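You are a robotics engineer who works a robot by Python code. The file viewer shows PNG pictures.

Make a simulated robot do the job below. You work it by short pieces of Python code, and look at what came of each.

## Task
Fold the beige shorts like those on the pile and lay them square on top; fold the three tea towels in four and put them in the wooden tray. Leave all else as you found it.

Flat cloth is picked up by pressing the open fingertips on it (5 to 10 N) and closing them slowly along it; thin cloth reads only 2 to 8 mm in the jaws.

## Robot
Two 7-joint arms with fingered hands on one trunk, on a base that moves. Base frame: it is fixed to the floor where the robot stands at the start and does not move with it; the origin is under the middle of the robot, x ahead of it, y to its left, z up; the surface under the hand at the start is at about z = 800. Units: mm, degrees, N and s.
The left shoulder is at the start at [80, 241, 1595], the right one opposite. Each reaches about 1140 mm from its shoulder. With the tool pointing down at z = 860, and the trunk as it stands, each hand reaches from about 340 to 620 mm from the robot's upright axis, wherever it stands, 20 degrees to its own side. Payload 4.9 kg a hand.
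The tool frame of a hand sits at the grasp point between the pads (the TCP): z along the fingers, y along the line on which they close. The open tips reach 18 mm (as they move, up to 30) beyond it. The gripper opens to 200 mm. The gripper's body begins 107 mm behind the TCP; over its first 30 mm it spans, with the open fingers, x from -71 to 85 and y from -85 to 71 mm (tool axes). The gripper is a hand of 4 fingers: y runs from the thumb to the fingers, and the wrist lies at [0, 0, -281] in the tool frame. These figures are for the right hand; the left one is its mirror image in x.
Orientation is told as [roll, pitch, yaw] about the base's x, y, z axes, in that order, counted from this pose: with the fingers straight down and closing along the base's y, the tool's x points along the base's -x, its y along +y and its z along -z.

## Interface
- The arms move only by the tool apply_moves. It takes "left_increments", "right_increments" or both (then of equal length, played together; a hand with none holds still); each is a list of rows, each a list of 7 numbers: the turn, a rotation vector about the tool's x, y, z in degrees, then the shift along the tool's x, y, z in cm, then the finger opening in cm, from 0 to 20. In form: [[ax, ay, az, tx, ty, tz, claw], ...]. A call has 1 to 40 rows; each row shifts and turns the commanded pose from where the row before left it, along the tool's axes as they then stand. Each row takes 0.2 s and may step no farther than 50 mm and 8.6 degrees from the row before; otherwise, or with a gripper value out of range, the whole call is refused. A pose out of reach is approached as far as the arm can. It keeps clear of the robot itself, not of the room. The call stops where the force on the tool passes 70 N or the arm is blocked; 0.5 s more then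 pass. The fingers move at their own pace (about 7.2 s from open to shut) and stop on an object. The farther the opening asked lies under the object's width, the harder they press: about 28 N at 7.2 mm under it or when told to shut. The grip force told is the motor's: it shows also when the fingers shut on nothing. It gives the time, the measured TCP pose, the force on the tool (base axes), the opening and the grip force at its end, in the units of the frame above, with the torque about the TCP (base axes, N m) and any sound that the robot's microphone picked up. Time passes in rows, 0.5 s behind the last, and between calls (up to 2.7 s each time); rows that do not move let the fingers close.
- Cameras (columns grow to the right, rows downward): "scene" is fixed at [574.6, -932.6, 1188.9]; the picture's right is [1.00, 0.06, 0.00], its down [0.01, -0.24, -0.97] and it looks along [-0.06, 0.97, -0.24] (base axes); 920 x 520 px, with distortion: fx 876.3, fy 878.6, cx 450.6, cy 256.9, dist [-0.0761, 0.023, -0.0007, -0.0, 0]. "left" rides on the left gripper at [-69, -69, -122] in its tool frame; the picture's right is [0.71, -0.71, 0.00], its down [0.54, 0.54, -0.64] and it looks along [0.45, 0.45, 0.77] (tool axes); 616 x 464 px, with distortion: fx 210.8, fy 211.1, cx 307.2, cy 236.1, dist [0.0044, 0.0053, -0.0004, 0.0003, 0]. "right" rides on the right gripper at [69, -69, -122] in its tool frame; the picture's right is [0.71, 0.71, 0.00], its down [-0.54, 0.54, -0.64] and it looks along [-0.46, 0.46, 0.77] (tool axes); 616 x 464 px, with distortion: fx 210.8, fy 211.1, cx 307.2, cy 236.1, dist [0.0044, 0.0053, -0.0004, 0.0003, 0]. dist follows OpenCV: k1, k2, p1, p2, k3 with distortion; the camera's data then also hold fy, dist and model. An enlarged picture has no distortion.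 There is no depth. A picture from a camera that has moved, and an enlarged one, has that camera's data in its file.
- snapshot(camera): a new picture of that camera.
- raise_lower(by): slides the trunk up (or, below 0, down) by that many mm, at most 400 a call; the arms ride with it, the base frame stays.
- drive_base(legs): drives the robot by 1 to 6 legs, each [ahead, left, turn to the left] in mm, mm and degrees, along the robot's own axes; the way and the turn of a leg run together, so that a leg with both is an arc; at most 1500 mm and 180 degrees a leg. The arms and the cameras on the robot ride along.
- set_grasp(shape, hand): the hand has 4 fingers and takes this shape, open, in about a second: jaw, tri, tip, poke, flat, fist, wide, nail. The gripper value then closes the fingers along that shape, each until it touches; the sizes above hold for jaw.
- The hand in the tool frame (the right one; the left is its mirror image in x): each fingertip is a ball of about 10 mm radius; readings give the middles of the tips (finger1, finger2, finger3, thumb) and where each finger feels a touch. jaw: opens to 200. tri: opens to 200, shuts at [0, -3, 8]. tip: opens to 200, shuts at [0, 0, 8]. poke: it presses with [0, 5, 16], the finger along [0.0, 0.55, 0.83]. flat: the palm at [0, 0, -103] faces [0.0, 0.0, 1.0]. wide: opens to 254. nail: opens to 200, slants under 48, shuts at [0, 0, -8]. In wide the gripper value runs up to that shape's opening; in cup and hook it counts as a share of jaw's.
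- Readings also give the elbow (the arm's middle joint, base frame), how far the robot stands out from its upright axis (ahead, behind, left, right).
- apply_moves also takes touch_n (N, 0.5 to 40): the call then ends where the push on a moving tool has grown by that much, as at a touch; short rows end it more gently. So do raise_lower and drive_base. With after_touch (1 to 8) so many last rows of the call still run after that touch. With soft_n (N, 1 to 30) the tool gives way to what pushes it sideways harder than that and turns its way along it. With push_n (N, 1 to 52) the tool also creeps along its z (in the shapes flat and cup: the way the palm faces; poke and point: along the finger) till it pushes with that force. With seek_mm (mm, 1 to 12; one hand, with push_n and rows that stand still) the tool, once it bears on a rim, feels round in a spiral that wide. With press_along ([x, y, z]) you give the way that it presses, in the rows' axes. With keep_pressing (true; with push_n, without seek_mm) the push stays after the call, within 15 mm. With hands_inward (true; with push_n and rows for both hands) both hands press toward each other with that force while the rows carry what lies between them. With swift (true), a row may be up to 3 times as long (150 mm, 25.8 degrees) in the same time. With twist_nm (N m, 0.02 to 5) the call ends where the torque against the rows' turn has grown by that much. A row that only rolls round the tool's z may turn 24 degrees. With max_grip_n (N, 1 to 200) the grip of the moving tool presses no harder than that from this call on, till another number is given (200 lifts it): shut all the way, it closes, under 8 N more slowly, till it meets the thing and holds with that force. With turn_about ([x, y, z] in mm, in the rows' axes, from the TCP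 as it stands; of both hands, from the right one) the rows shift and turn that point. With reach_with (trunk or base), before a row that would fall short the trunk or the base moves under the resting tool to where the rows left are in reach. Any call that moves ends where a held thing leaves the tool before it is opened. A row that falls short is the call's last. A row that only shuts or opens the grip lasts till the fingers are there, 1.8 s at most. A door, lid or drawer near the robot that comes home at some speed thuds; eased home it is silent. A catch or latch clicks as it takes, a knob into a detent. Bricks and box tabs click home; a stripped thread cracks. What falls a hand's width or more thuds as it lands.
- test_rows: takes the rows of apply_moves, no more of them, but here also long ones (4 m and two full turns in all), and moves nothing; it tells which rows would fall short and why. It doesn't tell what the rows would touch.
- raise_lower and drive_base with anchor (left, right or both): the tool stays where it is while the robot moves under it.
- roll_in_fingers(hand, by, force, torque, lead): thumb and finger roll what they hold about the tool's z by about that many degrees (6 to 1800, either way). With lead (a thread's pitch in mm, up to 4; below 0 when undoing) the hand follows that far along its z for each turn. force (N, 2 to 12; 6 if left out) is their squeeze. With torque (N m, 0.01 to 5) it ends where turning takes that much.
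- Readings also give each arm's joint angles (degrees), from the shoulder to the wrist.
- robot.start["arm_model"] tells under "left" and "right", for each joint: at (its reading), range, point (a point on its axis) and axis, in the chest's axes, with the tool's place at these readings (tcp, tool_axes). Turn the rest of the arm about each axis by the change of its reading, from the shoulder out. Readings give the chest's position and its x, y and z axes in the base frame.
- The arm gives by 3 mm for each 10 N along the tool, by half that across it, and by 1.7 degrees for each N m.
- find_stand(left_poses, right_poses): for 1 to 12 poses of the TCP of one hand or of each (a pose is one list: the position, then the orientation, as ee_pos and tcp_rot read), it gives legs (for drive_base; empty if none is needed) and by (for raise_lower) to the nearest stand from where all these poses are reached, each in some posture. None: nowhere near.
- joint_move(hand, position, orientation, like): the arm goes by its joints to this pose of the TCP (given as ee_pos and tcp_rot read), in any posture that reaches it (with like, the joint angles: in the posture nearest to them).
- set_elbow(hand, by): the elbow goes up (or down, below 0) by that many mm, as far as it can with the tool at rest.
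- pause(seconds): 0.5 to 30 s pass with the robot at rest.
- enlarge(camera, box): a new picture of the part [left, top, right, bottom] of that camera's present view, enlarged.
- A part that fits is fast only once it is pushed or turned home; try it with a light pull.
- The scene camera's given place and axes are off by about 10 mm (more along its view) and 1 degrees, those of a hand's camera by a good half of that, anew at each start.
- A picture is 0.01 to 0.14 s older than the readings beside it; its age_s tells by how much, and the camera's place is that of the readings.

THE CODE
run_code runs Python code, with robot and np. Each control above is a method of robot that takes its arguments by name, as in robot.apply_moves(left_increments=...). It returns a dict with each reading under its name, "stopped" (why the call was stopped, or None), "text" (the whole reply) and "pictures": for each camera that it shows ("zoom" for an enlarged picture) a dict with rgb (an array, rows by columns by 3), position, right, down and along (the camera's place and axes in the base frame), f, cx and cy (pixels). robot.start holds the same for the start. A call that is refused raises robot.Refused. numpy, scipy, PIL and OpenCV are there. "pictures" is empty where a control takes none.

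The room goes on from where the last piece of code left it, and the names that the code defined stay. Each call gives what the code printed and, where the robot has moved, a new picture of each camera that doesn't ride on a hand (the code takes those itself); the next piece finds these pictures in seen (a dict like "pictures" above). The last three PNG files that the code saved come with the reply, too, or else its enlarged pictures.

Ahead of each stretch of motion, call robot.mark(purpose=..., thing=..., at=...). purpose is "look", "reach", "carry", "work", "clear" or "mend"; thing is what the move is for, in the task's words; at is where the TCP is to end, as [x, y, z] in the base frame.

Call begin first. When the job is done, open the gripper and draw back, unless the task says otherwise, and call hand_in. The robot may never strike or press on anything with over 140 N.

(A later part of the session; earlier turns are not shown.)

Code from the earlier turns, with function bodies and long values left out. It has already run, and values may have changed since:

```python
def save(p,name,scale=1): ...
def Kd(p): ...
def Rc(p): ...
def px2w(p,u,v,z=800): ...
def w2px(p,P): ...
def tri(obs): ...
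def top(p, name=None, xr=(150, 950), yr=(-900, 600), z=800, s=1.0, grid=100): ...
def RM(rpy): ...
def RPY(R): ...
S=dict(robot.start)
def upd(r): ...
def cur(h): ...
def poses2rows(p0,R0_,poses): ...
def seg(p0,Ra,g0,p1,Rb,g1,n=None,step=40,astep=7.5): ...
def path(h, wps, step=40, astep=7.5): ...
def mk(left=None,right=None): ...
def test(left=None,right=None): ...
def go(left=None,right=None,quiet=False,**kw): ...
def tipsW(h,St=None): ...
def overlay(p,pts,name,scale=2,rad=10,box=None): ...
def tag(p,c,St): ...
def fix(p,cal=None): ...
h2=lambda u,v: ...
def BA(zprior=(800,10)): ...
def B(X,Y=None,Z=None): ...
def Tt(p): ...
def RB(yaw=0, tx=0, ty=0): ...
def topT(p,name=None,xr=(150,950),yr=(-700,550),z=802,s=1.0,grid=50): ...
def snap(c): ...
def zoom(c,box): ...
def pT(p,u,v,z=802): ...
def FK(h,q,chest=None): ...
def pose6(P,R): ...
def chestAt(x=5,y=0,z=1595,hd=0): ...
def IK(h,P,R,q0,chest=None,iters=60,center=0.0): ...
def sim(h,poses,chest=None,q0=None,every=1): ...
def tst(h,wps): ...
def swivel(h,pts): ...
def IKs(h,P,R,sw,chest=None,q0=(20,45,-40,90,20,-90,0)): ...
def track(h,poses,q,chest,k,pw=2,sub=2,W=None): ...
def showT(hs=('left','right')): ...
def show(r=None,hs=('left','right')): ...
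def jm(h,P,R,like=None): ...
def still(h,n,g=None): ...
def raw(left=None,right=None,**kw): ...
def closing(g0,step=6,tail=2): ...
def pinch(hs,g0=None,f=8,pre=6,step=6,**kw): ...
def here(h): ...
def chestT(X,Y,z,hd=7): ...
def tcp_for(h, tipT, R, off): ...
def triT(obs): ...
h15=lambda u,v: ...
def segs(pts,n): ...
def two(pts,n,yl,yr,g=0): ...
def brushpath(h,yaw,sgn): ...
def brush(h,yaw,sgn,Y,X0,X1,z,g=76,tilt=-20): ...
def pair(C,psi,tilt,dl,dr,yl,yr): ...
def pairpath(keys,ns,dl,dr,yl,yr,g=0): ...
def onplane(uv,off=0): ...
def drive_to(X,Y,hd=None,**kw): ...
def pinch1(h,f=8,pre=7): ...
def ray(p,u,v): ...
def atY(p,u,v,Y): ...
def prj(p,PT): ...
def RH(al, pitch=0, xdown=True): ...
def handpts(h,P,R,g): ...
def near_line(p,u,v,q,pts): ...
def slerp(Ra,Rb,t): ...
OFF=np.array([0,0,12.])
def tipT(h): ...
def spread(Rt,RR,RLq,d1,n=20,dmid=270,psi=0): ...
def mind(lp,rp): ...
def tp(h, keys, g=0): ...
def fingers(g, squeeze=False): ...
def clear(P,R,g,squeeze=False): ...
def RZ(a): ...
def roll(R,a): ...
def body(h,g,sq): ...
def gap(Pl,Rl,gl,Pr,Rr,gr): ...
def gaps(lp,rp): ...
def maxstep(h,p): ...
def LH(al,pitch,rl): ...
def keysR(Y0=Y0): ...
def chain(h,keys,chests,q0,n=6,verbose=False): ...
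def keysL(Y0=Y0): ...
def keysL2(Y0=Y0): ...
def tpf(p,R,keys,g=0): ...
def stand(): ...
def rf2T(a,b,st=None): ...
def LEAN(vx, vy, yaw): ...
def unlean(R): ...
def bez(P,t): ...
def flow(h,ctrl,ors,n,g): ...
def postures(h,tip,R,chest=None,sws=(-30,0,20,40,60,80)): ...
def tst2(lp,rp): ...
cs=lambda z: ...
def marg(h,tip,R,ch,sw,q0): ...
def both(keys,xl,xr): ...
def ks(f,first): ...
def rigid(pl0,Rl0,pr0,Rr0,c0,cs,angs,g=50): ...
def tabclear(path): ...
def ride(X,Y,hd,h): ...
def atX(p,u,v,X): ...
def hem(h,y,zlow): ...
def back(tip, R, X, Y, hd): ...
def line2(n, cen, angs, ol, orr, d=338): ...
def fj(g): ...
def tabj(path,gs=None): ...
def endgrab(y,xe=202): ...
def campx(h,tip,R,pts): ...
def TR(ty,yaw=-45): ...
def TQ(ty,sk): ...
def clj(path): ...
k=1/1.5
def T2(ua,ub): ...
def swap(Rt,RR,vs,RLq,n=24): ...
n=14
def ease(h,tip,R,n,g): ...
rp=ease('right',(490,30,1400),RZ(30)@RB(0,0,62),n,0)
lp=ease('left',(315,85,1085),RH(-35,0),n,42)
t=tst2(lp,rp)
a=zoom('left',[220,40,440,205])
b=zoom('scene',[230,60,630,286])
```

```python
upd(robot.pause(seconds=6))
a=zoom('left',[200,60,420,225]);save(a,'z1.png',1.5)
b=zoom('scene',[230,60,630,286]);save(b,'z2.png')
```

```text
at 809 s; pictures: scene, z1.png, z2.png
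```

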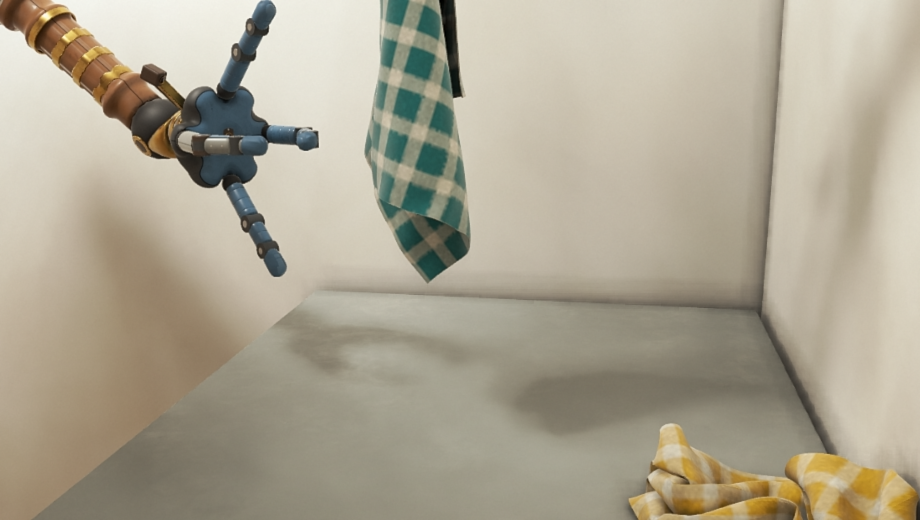

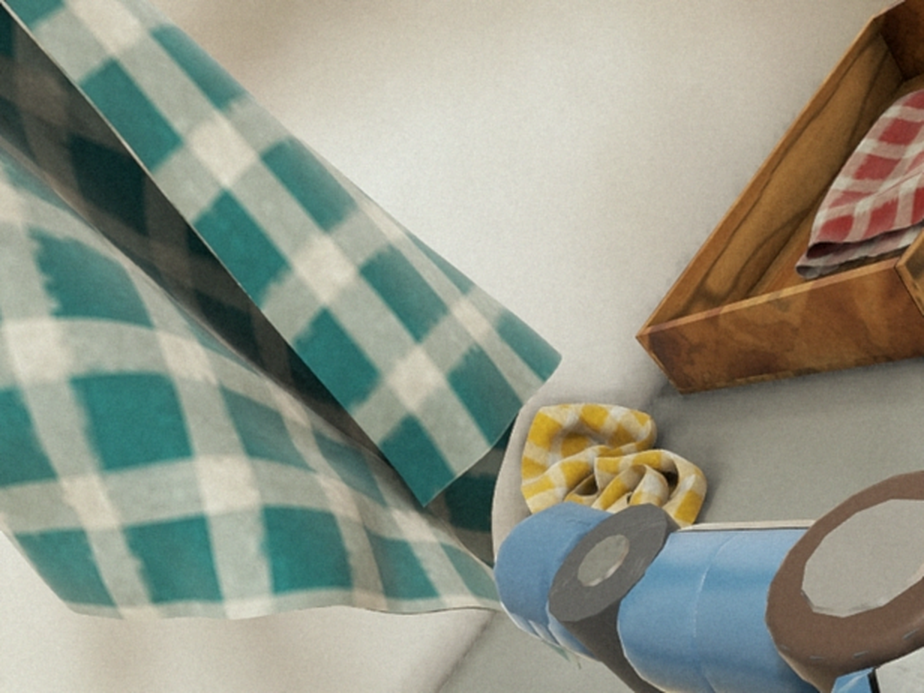

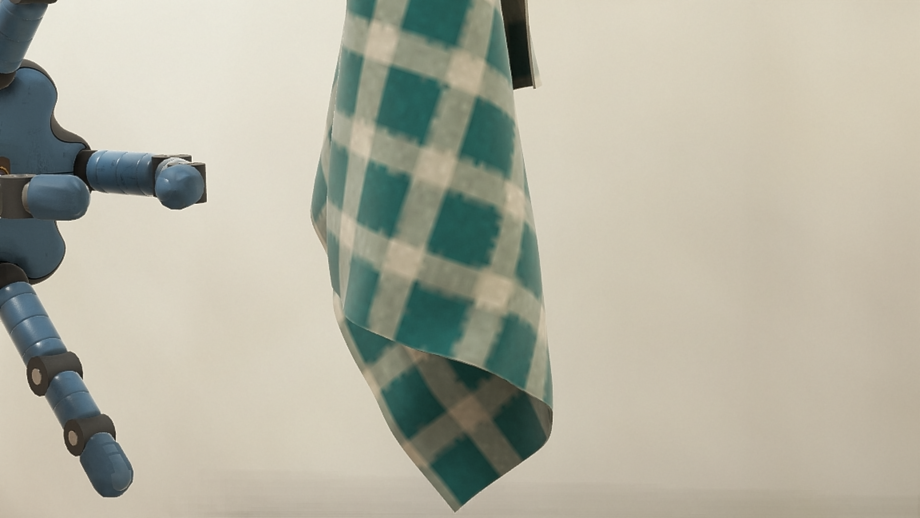

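```python
H=tipT('right');print(H)
for X in (400,410,420,430,440,450):
    p=atX(a,425*k,507*k,X);print(p.round(),np.round(prj(b,p)),round(np.linalg.norm(p-H)))
for nm,ua,ub in [('fold',(75,612),(311,218)),('s2',(545,385),(343,315)),('x21',(480,315),(345,235)),('x11',(418,380),(326,215)),('B',(578,668),(455,512))]:
    print(nm,end=' ');T2(ua,ub)
ft=np.array(S['left_fingertips']);P,R=cur('left')
for i in (1,3): 
    p=Tt(P+R@ft[i]);print(p.round(),np.round(prj(b,p)),np.round(prj(a,p))*1.5)
```

```text
[ 490.8   30.7 1399.6]
[ 400.   41. 1076.] [265. 222.] 336
[ 410.   38. 1073.] [285. 230.] 337
[ 420.   35. 1070.] [304. 238.] 337
[ 430.   33. 1067.] [324. 246.] 338
[ 440.   30. 1064.] [344. 254.] 340
[ 450.   27. 1060.] [364. 262.] 342
fold [ 403.  115. 1100.] [30.4 30.4] 323
s2 [ 458.  -37. 1048.] [1.1 1.1] 360
x21 [ 459.  -37. 1082.] [0.5 0.5] 326
x11 [ 441.    1. 1087.] [2.4 2.4] 318
B [492.  21. 948.] [0.9 0.9] 452
[ 328.  112. 1084.] [170. 186.] [319.5 765. ]
[ 294.   62. 1084.] [ 66. 196.] [556.5 573. ]
at 809 s; pictures: none, as the robot has not moved
```

```python
for nm,uv,d in [('6',(20,545),305),('5.5',(75,612),312),('5',(130,615),323),('4',(250,615),346),('3',(405,612),373),('2',(480,608),401)]:
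    print(nm,d,[(atX(a,uv[0]*k,uv[1]*k,X).round().tolist(),round(np.linalg.norm(atX(a,uv[0]*k,uv[1]*k,X)-H))) for X in (400,425,450,475)])
pb=[(311,218),(326,250),(334,292),(343,330),(375,395),(410,455),(455,512)]
for uv in [(75,612),(130,615),(250,615),(405,612),(480,608)]:
    print(uv,near_line(a,uv[0]*k,uv[1]*k,b,pb))
```

```text
6 305 [([400.0, 113.0, 1148.0], 280), ([425.0, 114.0, 1148.0], 273), ([450.0, 115.0, 1148.0], 268), ([475.0, 116.0, 1148.0], 266)]
5.5 312 [([400.0, 119.0, 1130.0], 298), ([425.0, 120.0, 1128.0], 294), ([450.0, 122.0, 1126.0], 291), ([475.0, 124.0, 1124.0], 291)]
5 323 [([400.0, 112.0, 1120.0], 305), ([425.0, 113.0, 1117.0], 302), ([450.0, 114.0, 1114.0], 300), ([475.0, 114.0, 1111.0], 301)]
4 346 [([400.0, 94.0, 1096.0], 323), ([425.0, 93.0, 1090.0], 322), ([450.0, 92.0, 1085.0], 323), ([475.0, 90.0, 1079.0], 326)]
3 373 [([400.0, 67.0, 1063.0], 351), ([425.0, 63.0, 1053.0], 354), ([450.0, 59.0, 1044.0], 359), ([475.0, 55.0, 1035.0], 366)]
2 401 [([400.0, 52.0, 1045.0], 367), ([425.0, 46.0, 1034.0], 372), ([450.0, 40.0, 1023.0], 379), ([475.0, 35.0, 1012.0], 388)]
(75, 612) (np.float64(30.42230835747181), array([ 403.,  115., 1100.]))
(130, 615) (np.float64(24.60319621729651), array([ 406.,  108., 1095.]))
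(250, 615) (np.float64(11.038860895609332), array([ 410.,   91., 1083.]))
(405, 612) (np.float64(0.026611617800552018), array([ 423.,   63., 1054.]))
(480, 608) (np.float64(0.05222108012773331), array([ 434.,   44., 1029.]))
at 809 s; pictures: none, as the robot has not moved
```

```python
Rq=RH(-15,-10);yd=Tt(Rq[:,1]);zd=Tt(Rq[:,2])
def byF(F,g): return np.array(F,float)-yd*(g/2+10)+zd*4
lp=tp('left',[(byF((402,66,1077),42),Rq,8,42)])
full=tp('left',[(byF((402,66,1077),42),Rq,8,42),(byF((455,20,1080),42),Rq,6,42)])
t=tst2(full,None);print(t)
a0=a
if t==['every row is in reach']:
    robot.mark(purpose='reach',thing='second corner of the green tea towel',at=list(map(float,B(442,15,1080))))
    go(lp,None,quiet=True);showT(['left'])
    a=zoom('left',[190,110,410,275]);save(a,'z1.png',1.5)
    b=zoom('scene',[260,80,560,250]);save(b,'z2.png')
```

```text
['every row is in reach']
t 811.6 stopped: None baseT [-148.8 -270.2] 45.1 chest z 1720.3
  left [ 386.7   36.1 1076.5] [179.2 -79.8 165.2] F [-0.7, -1.9, -1.8] w 42.1 gf 0.0 elb [-197.  106. 1299.] q [ 37.  20. -99.  55.   8.  48. 104.]
at 812 s; pictures: scene, z1.png, z2.png
```

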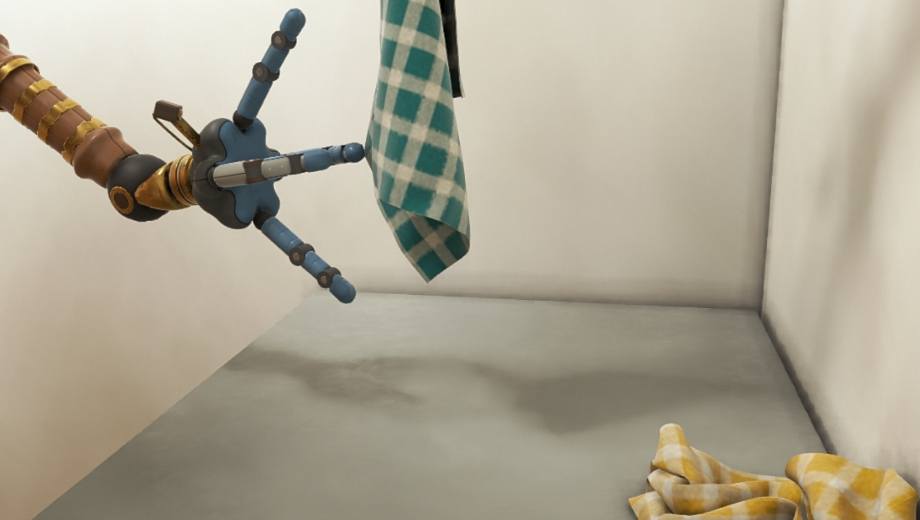

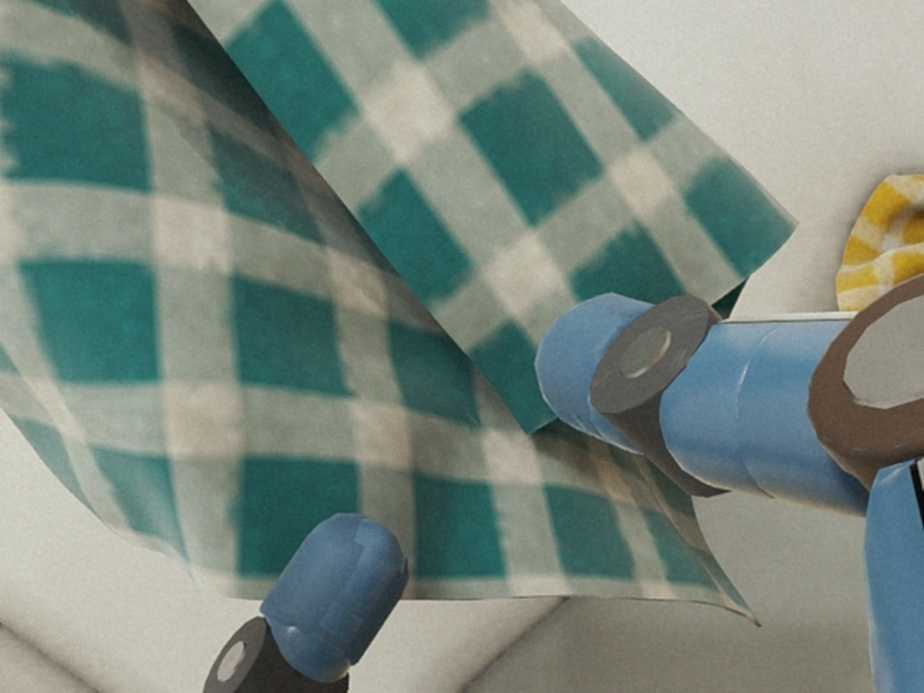

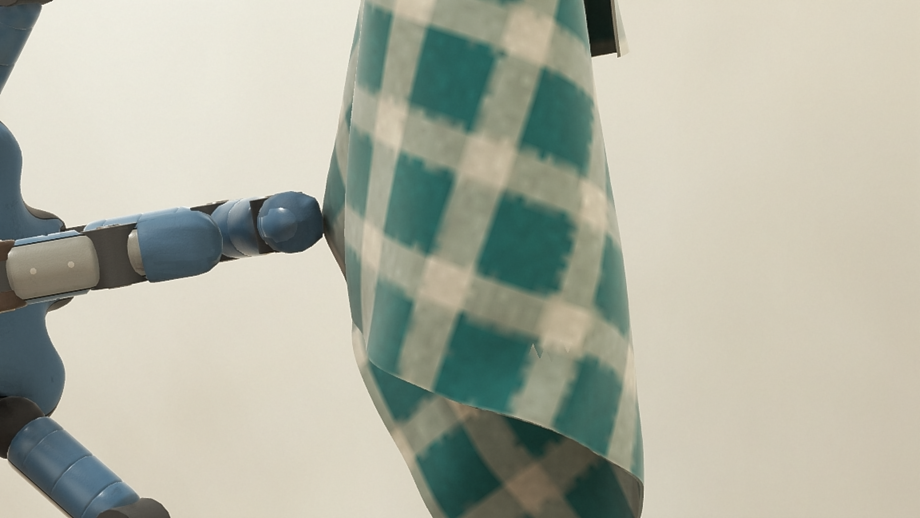

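```python
for nm,u0,u1 in [('A',(425,507),(527,435)),('x11',(418,380),(525,278)),('x12',(325,268),(405,115)),('x21',(480,315),(640,185)),('m51',(228,480),(200,420)),('m61',(58,497),(45,400)),('m52',(190,372),(190,235)),('m41',(365,520),(385,430)),('m5e',(250,615),(215,597)),('m4e',(385,610),(390,598))]:
    print(nm,triT([(a0,u0[0]*k,u0[1]*k),(a,u1[0]*k,u1[1]*k)]))
ft=np.array(S['left_fingertips']);P,R=cur('left')
for i in (1,3): 
    p=Tt(P+R@ft[i]);print(p.round(),np.round(prj(b,p)),np.round(prj(a,p))*1.5)
```

```text
A (array([ 447.,   28., 1061.]), array([0.6, 0.6]))
x11 (array([ 437.,    3., 1089.]), array([0.9, 0.9]))
x12 (array([ 441.,   -1., 1129.]), array([1.1, 1.1]))
x21 (array([ 440.,  -27., 1086.]), array([0.9, 0.9]))
m51 (array([ 417.,   68., 1118.]), array([0.9, 0.9]))
m61 (array([ 445.,   99., 1146.]), array([2.2, 2.2]))
m52 (array([ 439.,   48., 1142.]), array([0.9, 0.9]))
m41 (array([ 429.,   48., 1084.]), array([4.2, 4.2]))
m5e (array([ 412.,   93., 1092.]), array([1.3, 1.3]))
m4e (array([ 411.,   68., 1064.]), array([0.7, 0.7]))
[ 402.   62. 1078.] [284. 221.] [361.5 556.5]
[ 386.    4. 1078.] [187. 242.] [600.  364.5]
at 812 s; pictures: none, as the robot has not moved
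```

```python
def FP(F,R,g): return np.array(F,float)-Tt(R[:,1])*(g/2+10)+Tt(R[:,2])*4
R1=RH(-24,-8);R2=RH(-33,-8)
lp=tp('left',[(FP((432,66,1083),R1,44),R1,4,44),(FP((455,56,1086),R2,46),R2,5,46)])
t=tst2(lp,None);print(t)
if t==['every row is in reach']:
    go(lp,None,quiet=True);showT(['left'])
    upd(robot.pause(seconds=1.5))
    a1=zoom('left',[190,110,410,275]);save(a1,'z1.png',1.5)
    b=zoom('scene',[290,80,590,250]);save(b,'z2.png')
```

```text
['every row is in reach']
t 813.9 stopped: None baseT [-148.8 -270.2] 45.1 chest z 1720.3
  left [ 430.1   33.2 1084. ] [-179.   -82.1  146.5] F [0.8, -3.3, -2.2] w 45.1 gf 0.2 elb [ -95.  150. 1346.] q [ 13.  34. -94.  39.  10.  59. 118.]
at 815 s; pictures: scene, z1.png, z2.png
```

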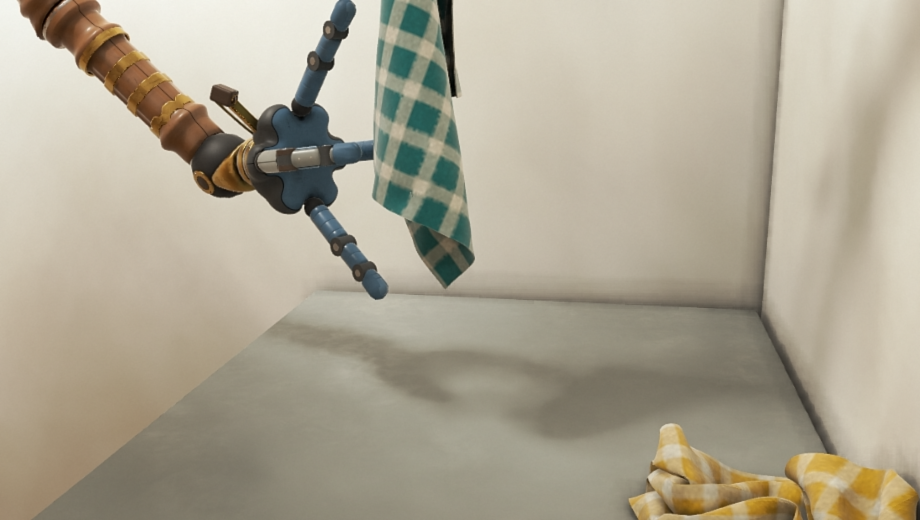

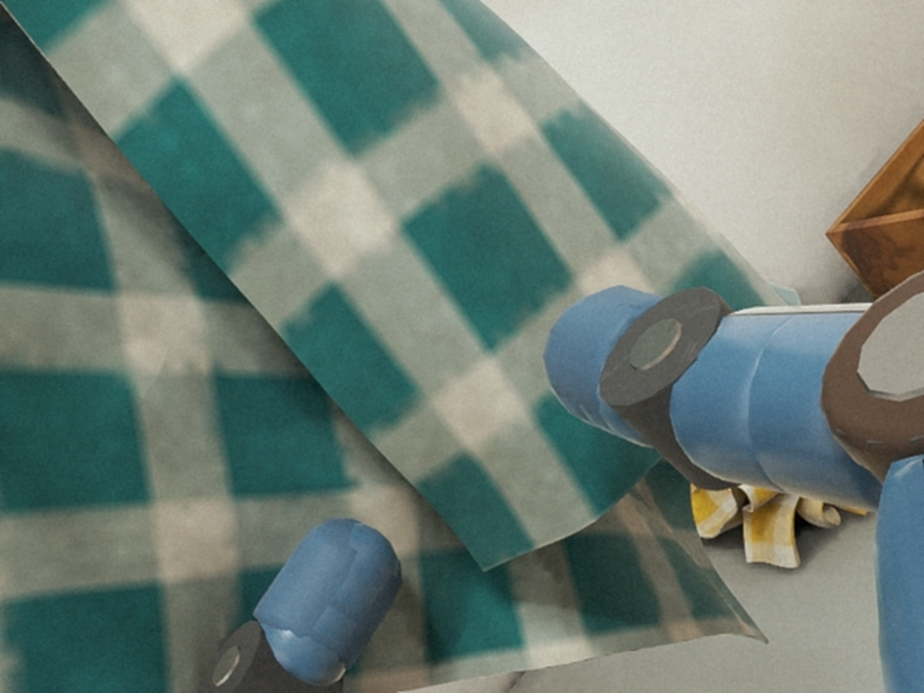

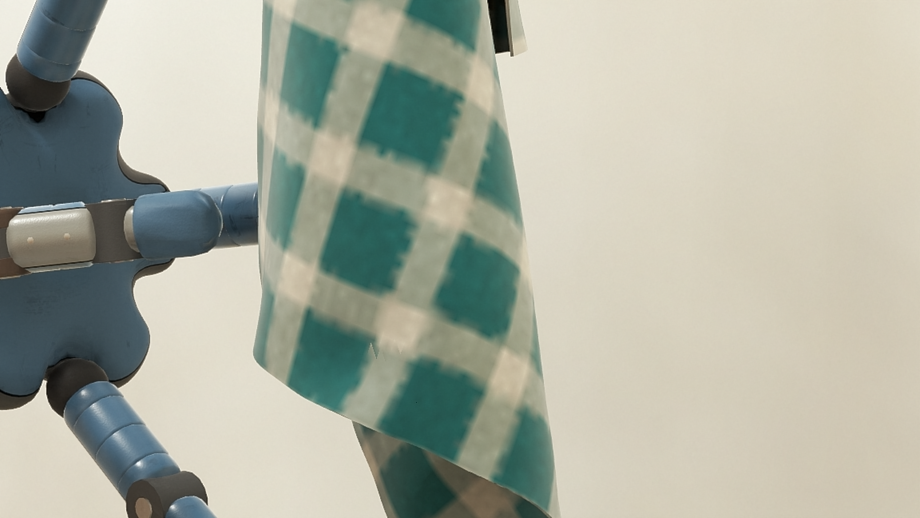

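```python
H=tipT('right')
for nm,uv in [('A',(485,570)),('x11',(480,400)),('x12',(345,225)),('x21',(612,280)),('x22',(495,120))]:
    print(nm,[(atX(a1,uv[0]*k,uv[1]*k,X).round().tolist(),round(np.linalg.norm(atX(a1,uv[0]*k,uv[1]*k,X)-H)),np.round(prj(b,atX(a1,uv[0]*k,uv[1]*k,X))).tolist()) for X in (430,440,450,460)])
print(triT([(a1,612*k,280*k),(b,293,285)]),triT([(a1,612*k,280*k),(b,265,262)]),triT([(a1,495*k,120*k),(b,268,125)]))
ft=np.array(S['left_fingertips']);P,R=cur('left')
for i in (1,3): 
    p=Tt(P+R@ft[i]);print(p.round(),np.round(prj(b,p)),np.round(prj(a1,p))*1.5)
```

```text
A [([430.0, 40.0, 1072.0], 334, [254.0, 246.0]), ([440.0, 40.0, 1068.0], 336, [282.0, 258.0]), ([450.0, 40.0, 1064.0], 338, [310.0, 271.0]), ([460.0, 40.0, 1060.0], 341, [339.0, 283.0])]
x11 [([430.0, 19.0, 1093.0], 313, [234.0, 192.0]), ([440.0, 17.0, 1091.0], 314, [262.0, 200.0]), ([450.0, 16.0, 1088.0], 315, [290.0, 209.0]), ([460.0, 14.0, 1085.0], 316, [318.0, 218.0])]
x12 [([430.0, 14.0, 1128.0], 279, [227.0, 86.0]), ([440.0, 12.0, 1128.0], 277, [255.0, 87.0]), ([450.0, 10.0, 1128.0], 276, [283.0, 88.0]), ([460.0, 8.0, 1128.0], 275, [311.0, 90.0])]
x21 [([430.0, -12.0, 1090.0], 319, [208.0, 211.0]), ([440.0, -16.0, 1087.0], 320, [234.0, 222.0]), ([450.0, -20.0, 1085.0], 322, [262.0, 232.0]), ([460.0, -24.0, 1082.0], 324, [289.0, 243.0])]
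x22 [([430.0, -15.0, 1122.0], 288, [202.0, 113.0]), ([440.0, -19.0, 1121.0], 288, [228.0, 116.0]), ([450.0, -23.0, 1120.0], 288, [255.0, 119.0]), ([460.0, -27.0, 1120.0], 288, [283.0, 123.0])]
(array([ 464.,  -27., 1074.]), array([5.8, 5.8])) (array([ 453.,  -22., 1079.]), array([4.1, 4.1])) (array([ 455.,  -25., 1120.]), array([0.9, 0.9]))
[ 453.   56. 1085.] [330. 204.] [352.5 561. ]
[ 419.    2. 1085.] [189. 221.] [603.  358.5]
at 815 s; pictures: none, as the robot has not moved
```

```python
R1=RH(-38,2);R2=RH(-42,5)
lp=tp('left',[(FP((478,56,1085),R1,48),R1,4,48),(FP((480,36,1084),R2,48),R2,3,48)])
t=tst2(lp,None);print(t);sim('left',lp,every=100)
if t==['every row is in reach']:
    go(lp,None,quiet=True);showT(['left'])
    a1=zoom('left',[190,110,410,275]);save(a1,'z1.png',1.5)
    b=zoom('scene',[290,80,590,250]);save(b,'z2.png')
```

```text
['every row is in reach']
left [ 435.   33. 1084.] err 0 0 q [ 13.  35. -96.  39.   9.  57. 120.] elbT [ -86.  156. 1354.]
left [ 451.   16. 1085.] err 0 0 q [  13.   43. -104.   45.    5.   48.  129.] elbT [ -64.  193. 1387.]
t 817.1 stopped: None baseT [-148.8 -270.2] 45.1 chest z 1720.3
  left [ 451.7   16.4 1084.8] [  2.3 -84.9 -44.3] F [-0.3, -2.3, -2.0] w 46.8 gf 0.1 elb [ -73.  198. 1387.] q [  14.   43. -104.   47.    4.   47.  129.]
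at 818 s; pictures: scene, z1.png, z2.png
```

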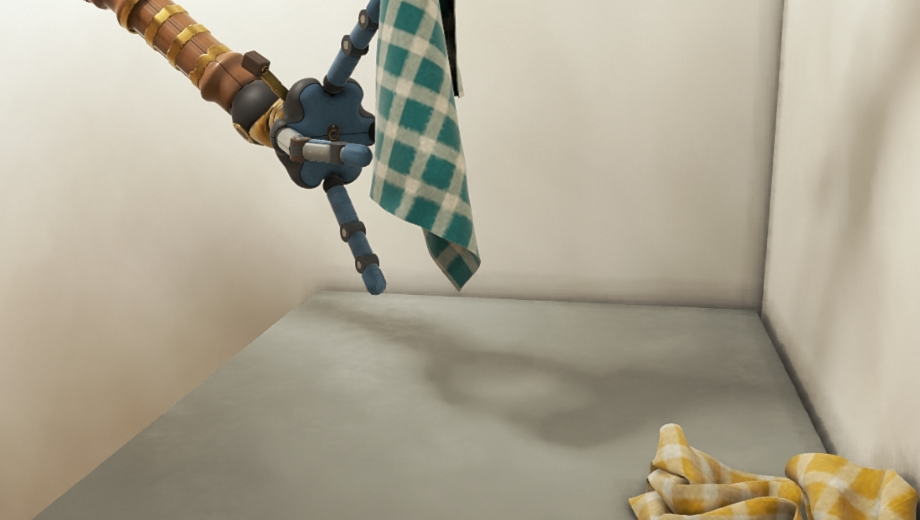

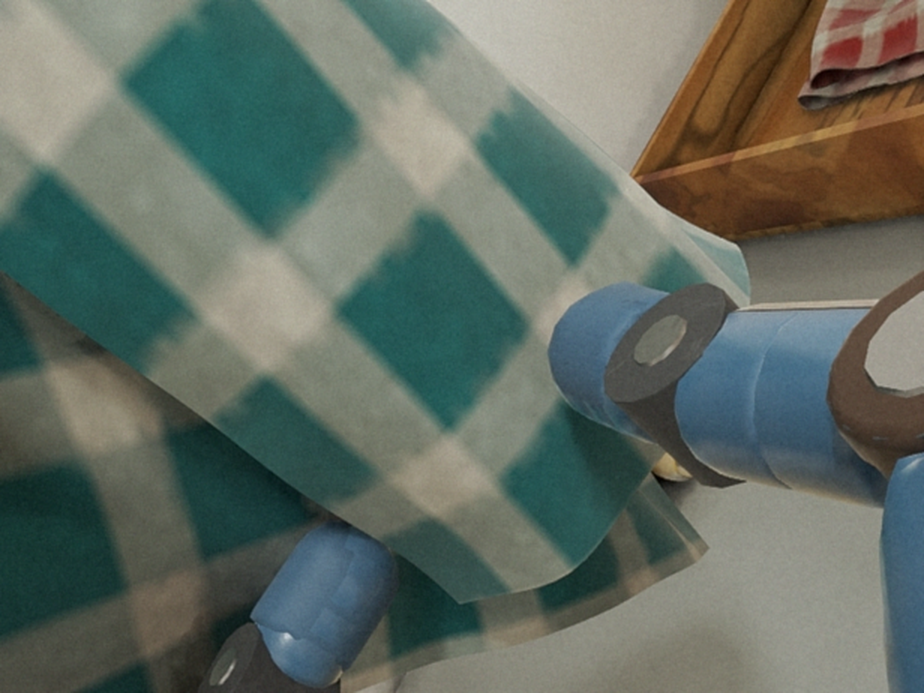

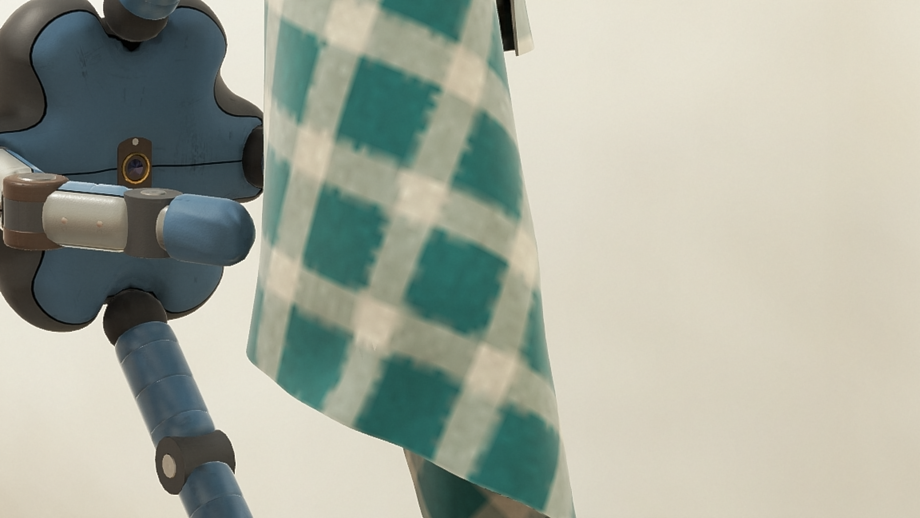

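```python
R2=RH(-44,5)
lp=tp('left',[((460,12,1082),R2,2,34),((457,16,1081),R2,2,20),((457,16,1081),R2,2,0),((457,16,1081),R2,1,0)])
go(lp,None,quiet=True);showT(['left']);print(S['left_fingertips'])
a1=zoom('left',[220,150,400,285]);save(a1,'z1.png',1.5)
```

```text
t 820.7 stopped: None baseT [-148.8 -270.2] 45.1 chest z 1720.3
  left [ 447.9   24.1 1082.1] [  0.8 -84.9 -44.7] F [1.9, -3.1, -2.4] w 21.6 gf 28.3 elb [ -63.  196. 1391.] q [  13.   44. -105.   44.    4.   51.  130.]
[[-119.7, 0.0, 5.2], [0.1, 8.4, 0.8], [121.0, -0.4, 4.5], [0.3, -10.5, 2.9]]
at 821 s; pictures: scene, z1.png
```

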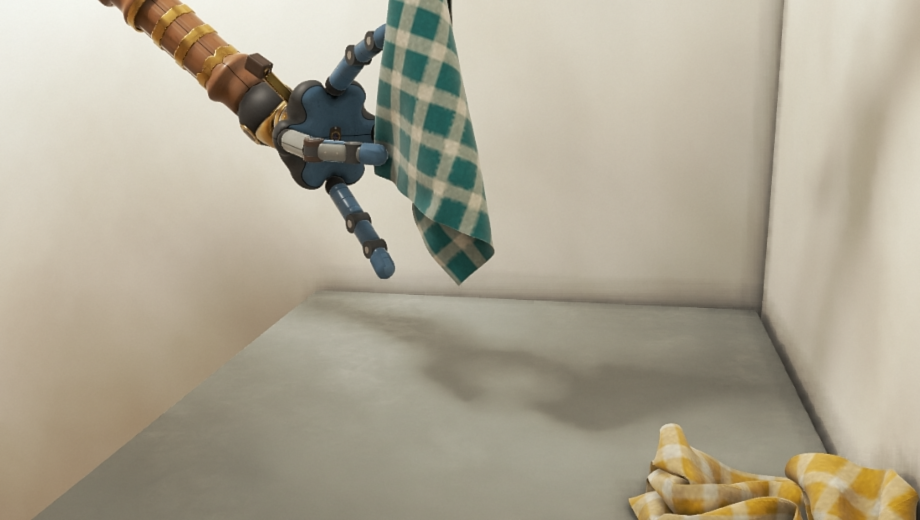

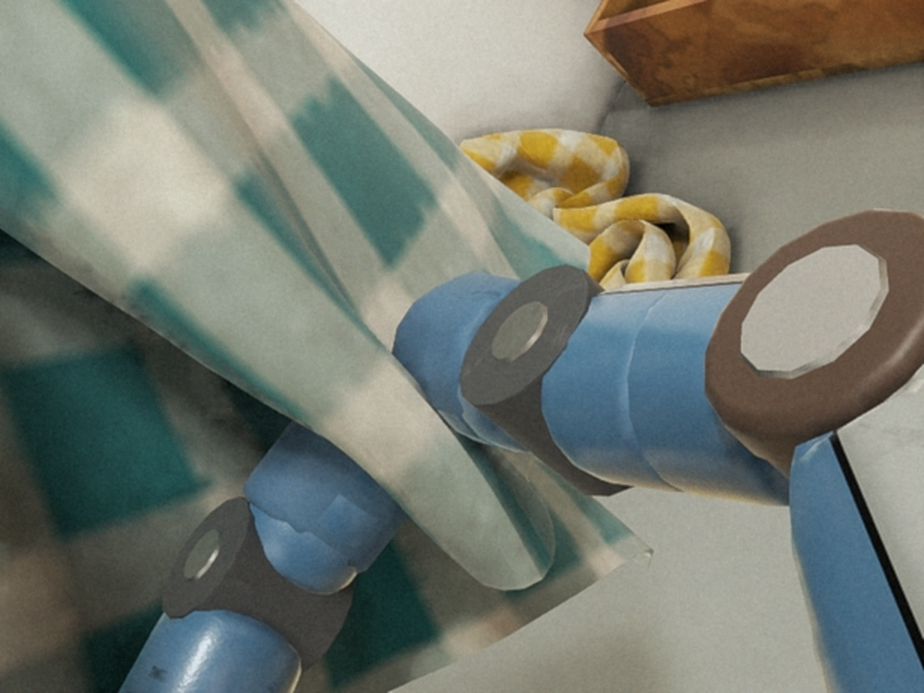

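```python
robot.mark(purpose='mend',thing='second corner of the green tea towel',at=list(map(float,B(457,10,1081))))
R2=RH(-44,5)
lp=tp('left',[((457,16,1081),R2,2,30),(FP((488,46,1080),R2,56),R2,4,56)])
t=tst2(lp,None);print(t)
if t==['every row is in reach']:
    go(lp,None,quiet=True);showT(['left'])
    upd(robot.pause(seconds=2))
    a1=zoom('left',[190,130,410,295]);save(a1,'z1.png',1.5)
    b=zoom('scene',[290,80,590,250]);save(b,'z2.png')
```

```text
['every row is in reach']
t 822.5 stopped: None baseT [-148.8 -270.2] 45.1 chest z 1720.3
  left [ 456.7   24.6 1081.1] [ -3.3 -85.2 -41.1] F [1.1, -2.4, -2.2] w 55.4 gf 0.0 elb [ -47.  184. 1392.] q [   9.   44. -103.   39.    5.   54.  131.]
at 825 s; pictures: scene, z1.png, z2.png
```

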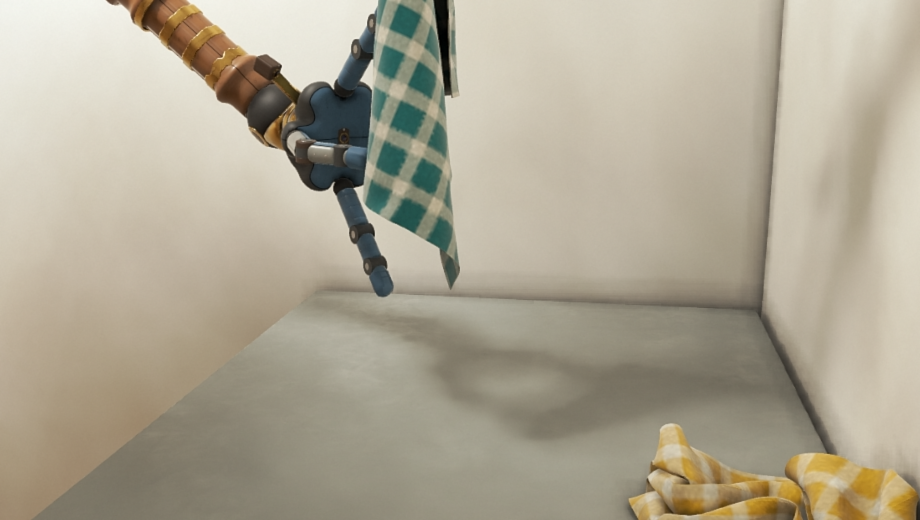

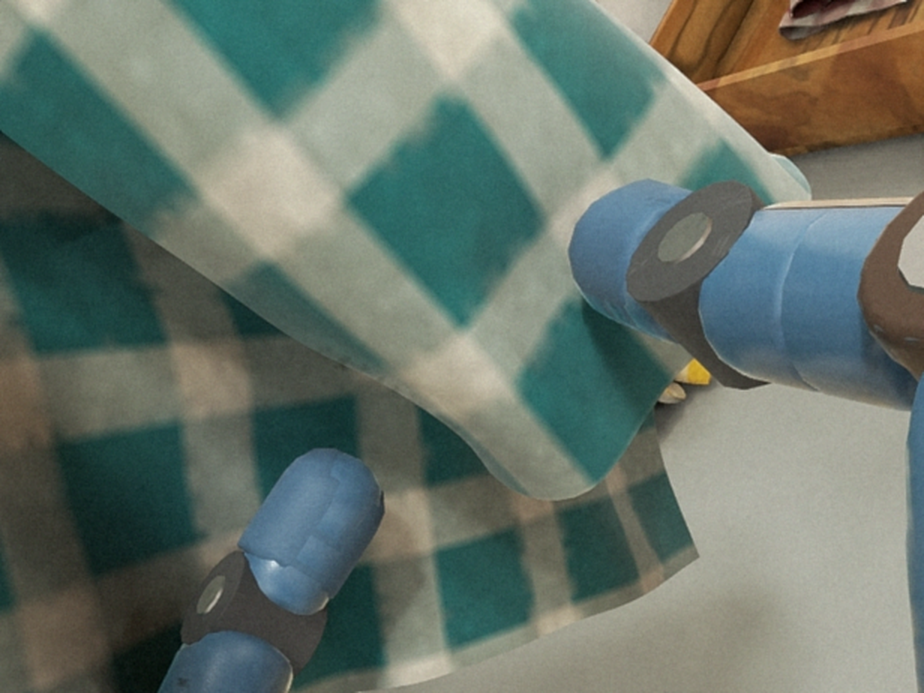

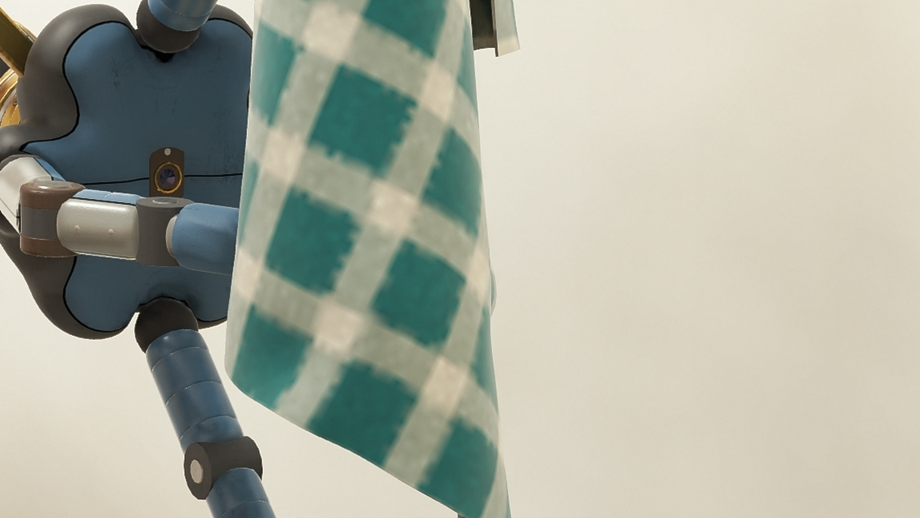

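```python
H=tipT('right')
for nm,uv in [('cb',(545,497)),('x11',(455,385)),('x12',(265,190)),('x21',(585,215)),('x22',(440,35))]:
    print(nm,[(atX(a1,uv[0]*k,uv[1]*k,X).round().tolist(),round(np.linalg.norm(atX(a1,uv[0]*k,uv[1]*k,X)-H)),np.round(prj(b,atX(a1,uv[0]*k,uv[1]*k,X))).tolist()) for X in (440,450,460)])
ft=np.array(S['left_fingertips']);P,R=cur('left')
for i in (1,3): 
    p=Tt(P+R@ft[i]);print(p.round(),np.round(prj(b,p)),np.round(prj(a1,p))*1.5)
```

```text
cb [([440.0, 32.0, 1070.0], 334, [276.0, 255.0]), ([450.0, 30.0, 1063.0], 340, [303.0, 278.0]), ([460.0, 28.0, 1055.0], 346, [331.0, 302.0])]
x11 [([440.0, 26.0, 1094.0], 310, [269.0, 187.0]), ([450.0, 23.0, 1089.0], 314, [296.0, 204.0]), ([460.0, 20.0, 1083.0], 318, [323.0, 222.0])]
x12 [([440.0, 20.0, 1132.0], 272, [261.0, 72.0]), ([450.0, 17.0, 1130.0], 273, [288.0, 79.0]), ([460.0, 14.0, 1129.0], 274, [315.0, 86.0])]
x21 [([440.0, -10.0, 1089.0], 317, [240.0, 213.0]), ([450.0, -15.0, 1084.0], 322, [266.0, 234.0]), ([460.0, -21.0, 1078.0], 328, [292.0, 254.0])]
x22 [([440.0, -14.0, 1124.0], 284, [233.0, 107.0]), ([450.0, -20.0, 1121.0], 286, [258.0, 117.0]), ([460.0, -26.0, 1118.0], 289, [284.0, 128.0])]
[ 489.   46. 1080.] [424. 223.] [333. 495.]
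[ 436.   -8. 1080.] [231. 241.] [630. 255.]
at 825 s; pictures: none, as the robot has not moved
```

```python
R2=RH(-50,8)
lp=tp('left',[(FP((496,20,1081),R2,54),R2,3,54),(FP((492,-4,1081),R2,50),R2,2,50)])
lp2=[(B(FP((492-31*t,-4+32*t,1081),R2,50-44*t))-R2@OFF,R2,50-44*t) for t in np.arange(1,10)/9]
t=tst2(lp+lp2,None);print(t);sim('left',lp+lp2,every=4)
if t==['every row is in reach']:
    go(lp+lp2[:7],None,quiet=True);showT(['left'])
    a1=zoom('left',[220,150,400,285]);save(a1,'z1.png',1.5)
```

```text
['every row is in reach']
left [ 459.   17. 1081.] err 0 0 q [   6.   45. -103.   36.    5.   55.  132.] elbT [ -31.  177. 1397.]
left [ 460.  -20. 1082.] err 0 0 q [   5.   46. -105.   39.    3.   52.  133.] elbT [ -22.  177. 1403.]
left [ 454.    0. 1082.] err 0 0 q [   6.   47. -106.   38.    3.   54.  134.] elbT [ -26.  183. 1405.]
left [ 448.   21. 1082.] err 0 0 q [   7.   47. -106.   37.    3.   56.  134.] elbT [ -28.  189. 1407.]
left [ 446.   26. 1082.] err 0 0 q [   7.   47. -106.   36.    3.   57.  134.] elbT [ -29.  190. 1407.]
t 829.6 stopped: None baseT [-148.8 -270.2] 45.1 chest z 1720.3
  left [ 449.    15.4 1081.3] [  0.7 -82.1 -50.3] F [1.3, -4.1, -1.3] w 15.8 gf 0.1 elb [ -38.  194. 1405.] q [   8.   47. -106.   40.    2.   54.  134.]
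at 830 s; pictures: scene, z1.png
```

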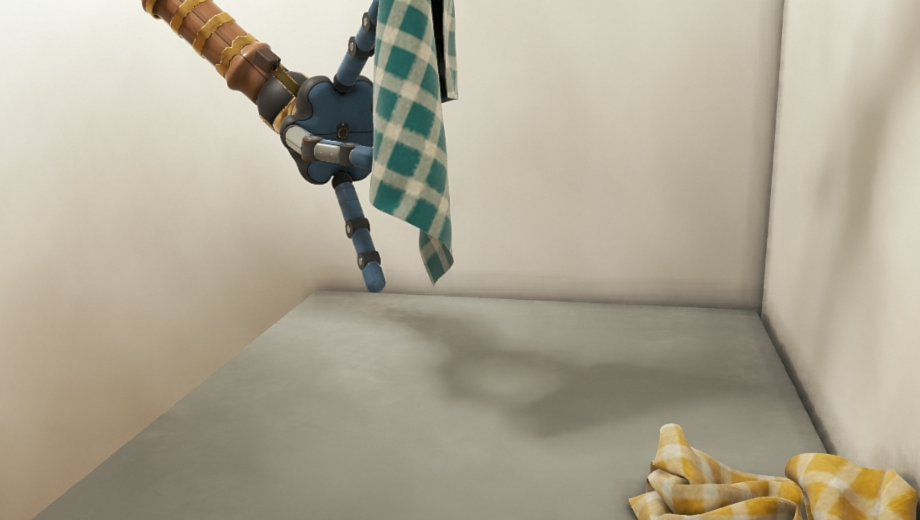

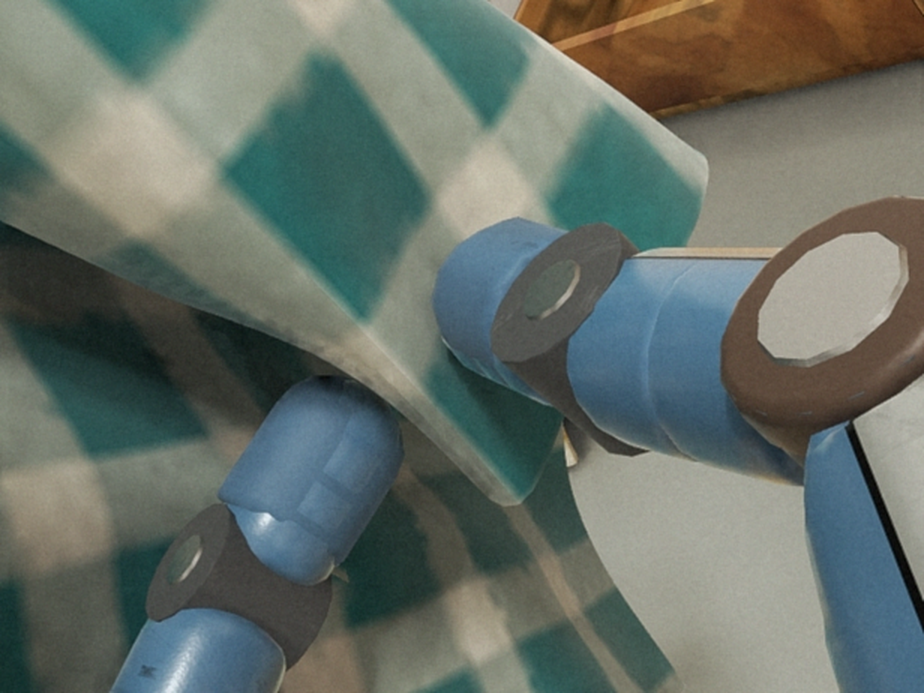

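```python
R2=RH(-50,0)
lp=tp('left',[(FP((482,52,1085),RH(-50,8),36),RH(-50,8),4,50),(FP((492,66,1175),R2,50),R2,6,50)])
t=tst2(lp,None);print(t,gap(*lp[-1],*cur('right'),0));sim('left',lp,every=40)
if t==['every row is in reach']:
    go(lp,None,quiet=True);showT(['left'])
    upd(robot.pause(seconds=2))
    a1=zoom('left',[190,130,410,295]);save(a1,'z1.png',1.5)
    b=zoom('scene',[270,0,670,226]);save(b,'z2.png')
    pr=snap('right');save(pr,'r.png',2)
```

```text
['every row is in reach'] 66
left [ 451.   22. 1083.] err 0 0 q [   6.   47. -105.   36.    2.   56.  134.] elbT [ -26.  186. 1407.]
left [ 460.   50. 1175.] err 0 0 q [  14.   51. -105.   47.    3.   58.  137.] elbT [ -47.  231. 1428.]
t 834.7 stopped: None baseT [-148.8 -270.2] 45.1 chest z 1720.3
  left [ 459.7   49.1 1176.3] [ 25.  -89.7 -75.2] F [1.3, -4.5, -2.9] w 50.9 gf 0.1 elb [ -56.  237. 1429.] q [  15.   51. -105.   49.    2.   56.  137.]
at 837 s; pictures: scene, z1.png, z2.png, r.png
```

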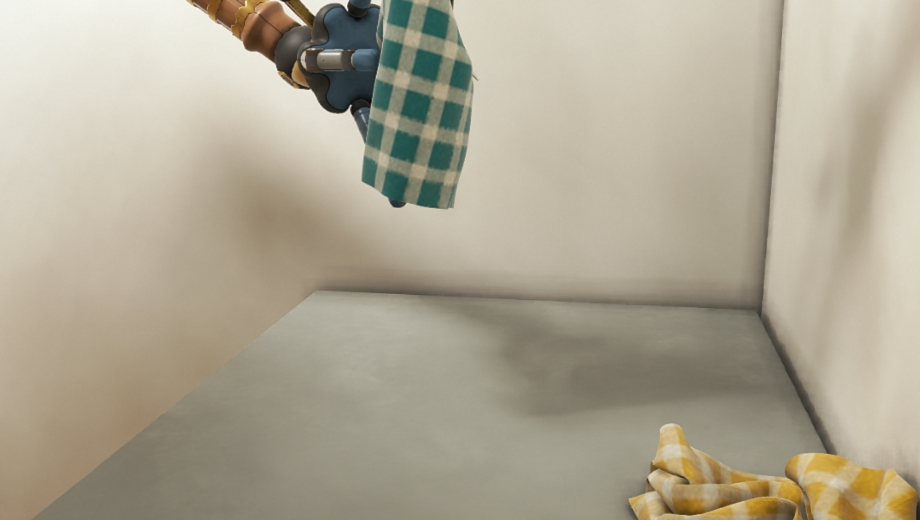

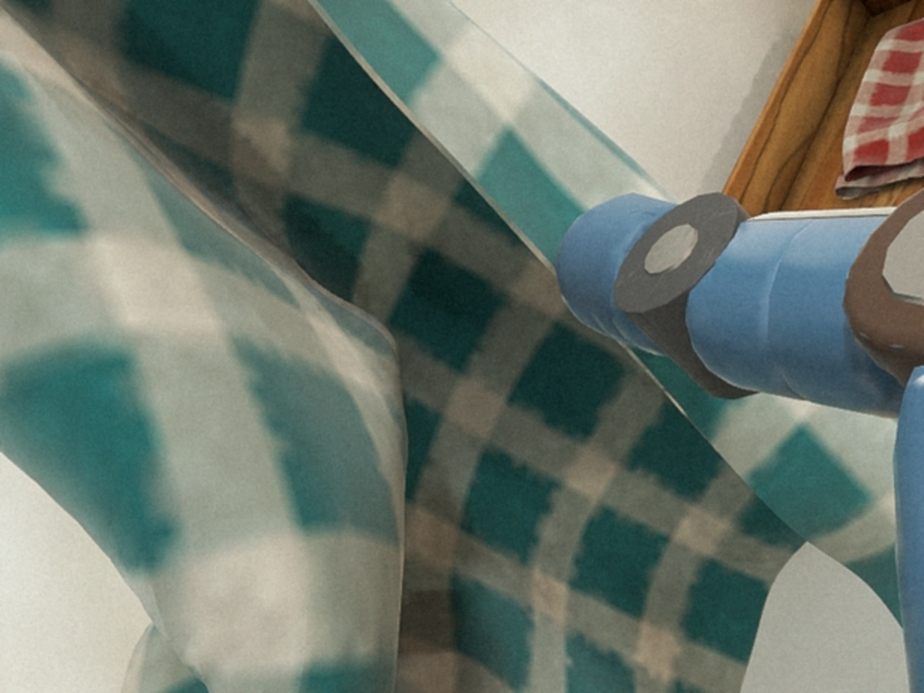

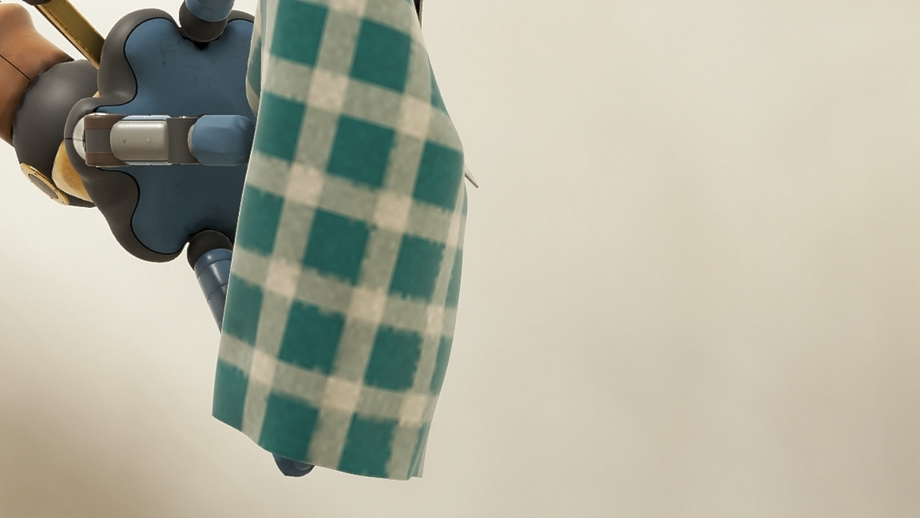

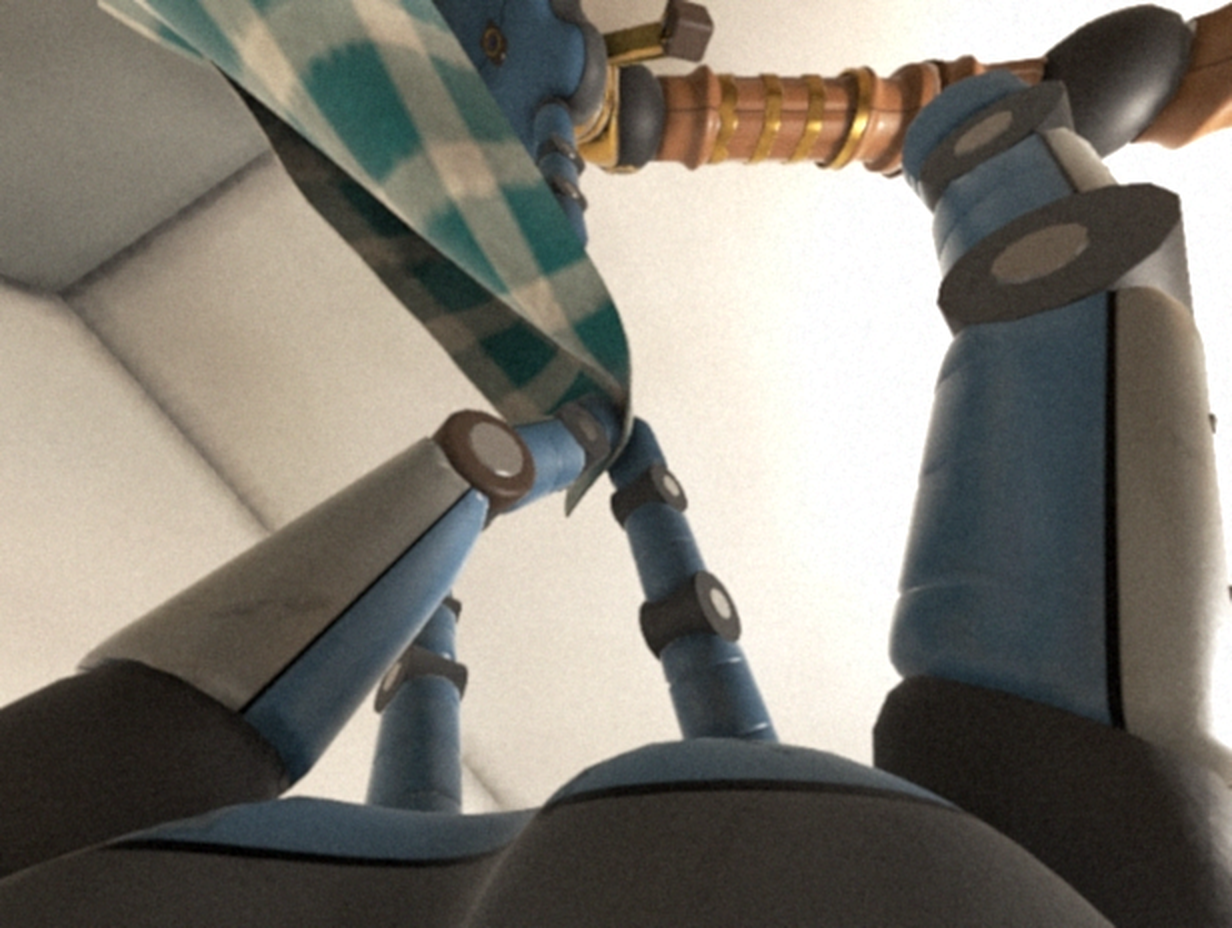

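```python
pl=snap('left');save(pl,'l.png',2)
a2=zoom('left',[300,170,480,305]);save(a2,'z1.png',1.5)
H=tipT('right')
print('A',triT([(a1,808*k,543*k),(b,213,414)]))
for uv in [(808,543),(680,410),(555,275),(440,150),(310,0)]:
    print(near_line(a1,uv[0]*k,uv[1]*k,b,[(213,414),(222,330),(238,215),(258,120),(262,0)]))
```

```text
A (array([ 446.,   13., 1068.]), array([22., 22.]))
(np.float64(0.1763999762795853), array([ 429.,   40., 1120.]))
(np.float64(0.15540186301433767), array([ 437.,   33., 1152.]))
(np.float64(0.14175264946158947), array([ 447.,   24., 1180.]))
(np.float64(0.3145833105024306), array([ 450.,   20., 1207.]))
(np.float64(0.8219185897732607), array([ 453.,   15., 1234.]))
at 837 s; pictures: l.png, z1.png
```

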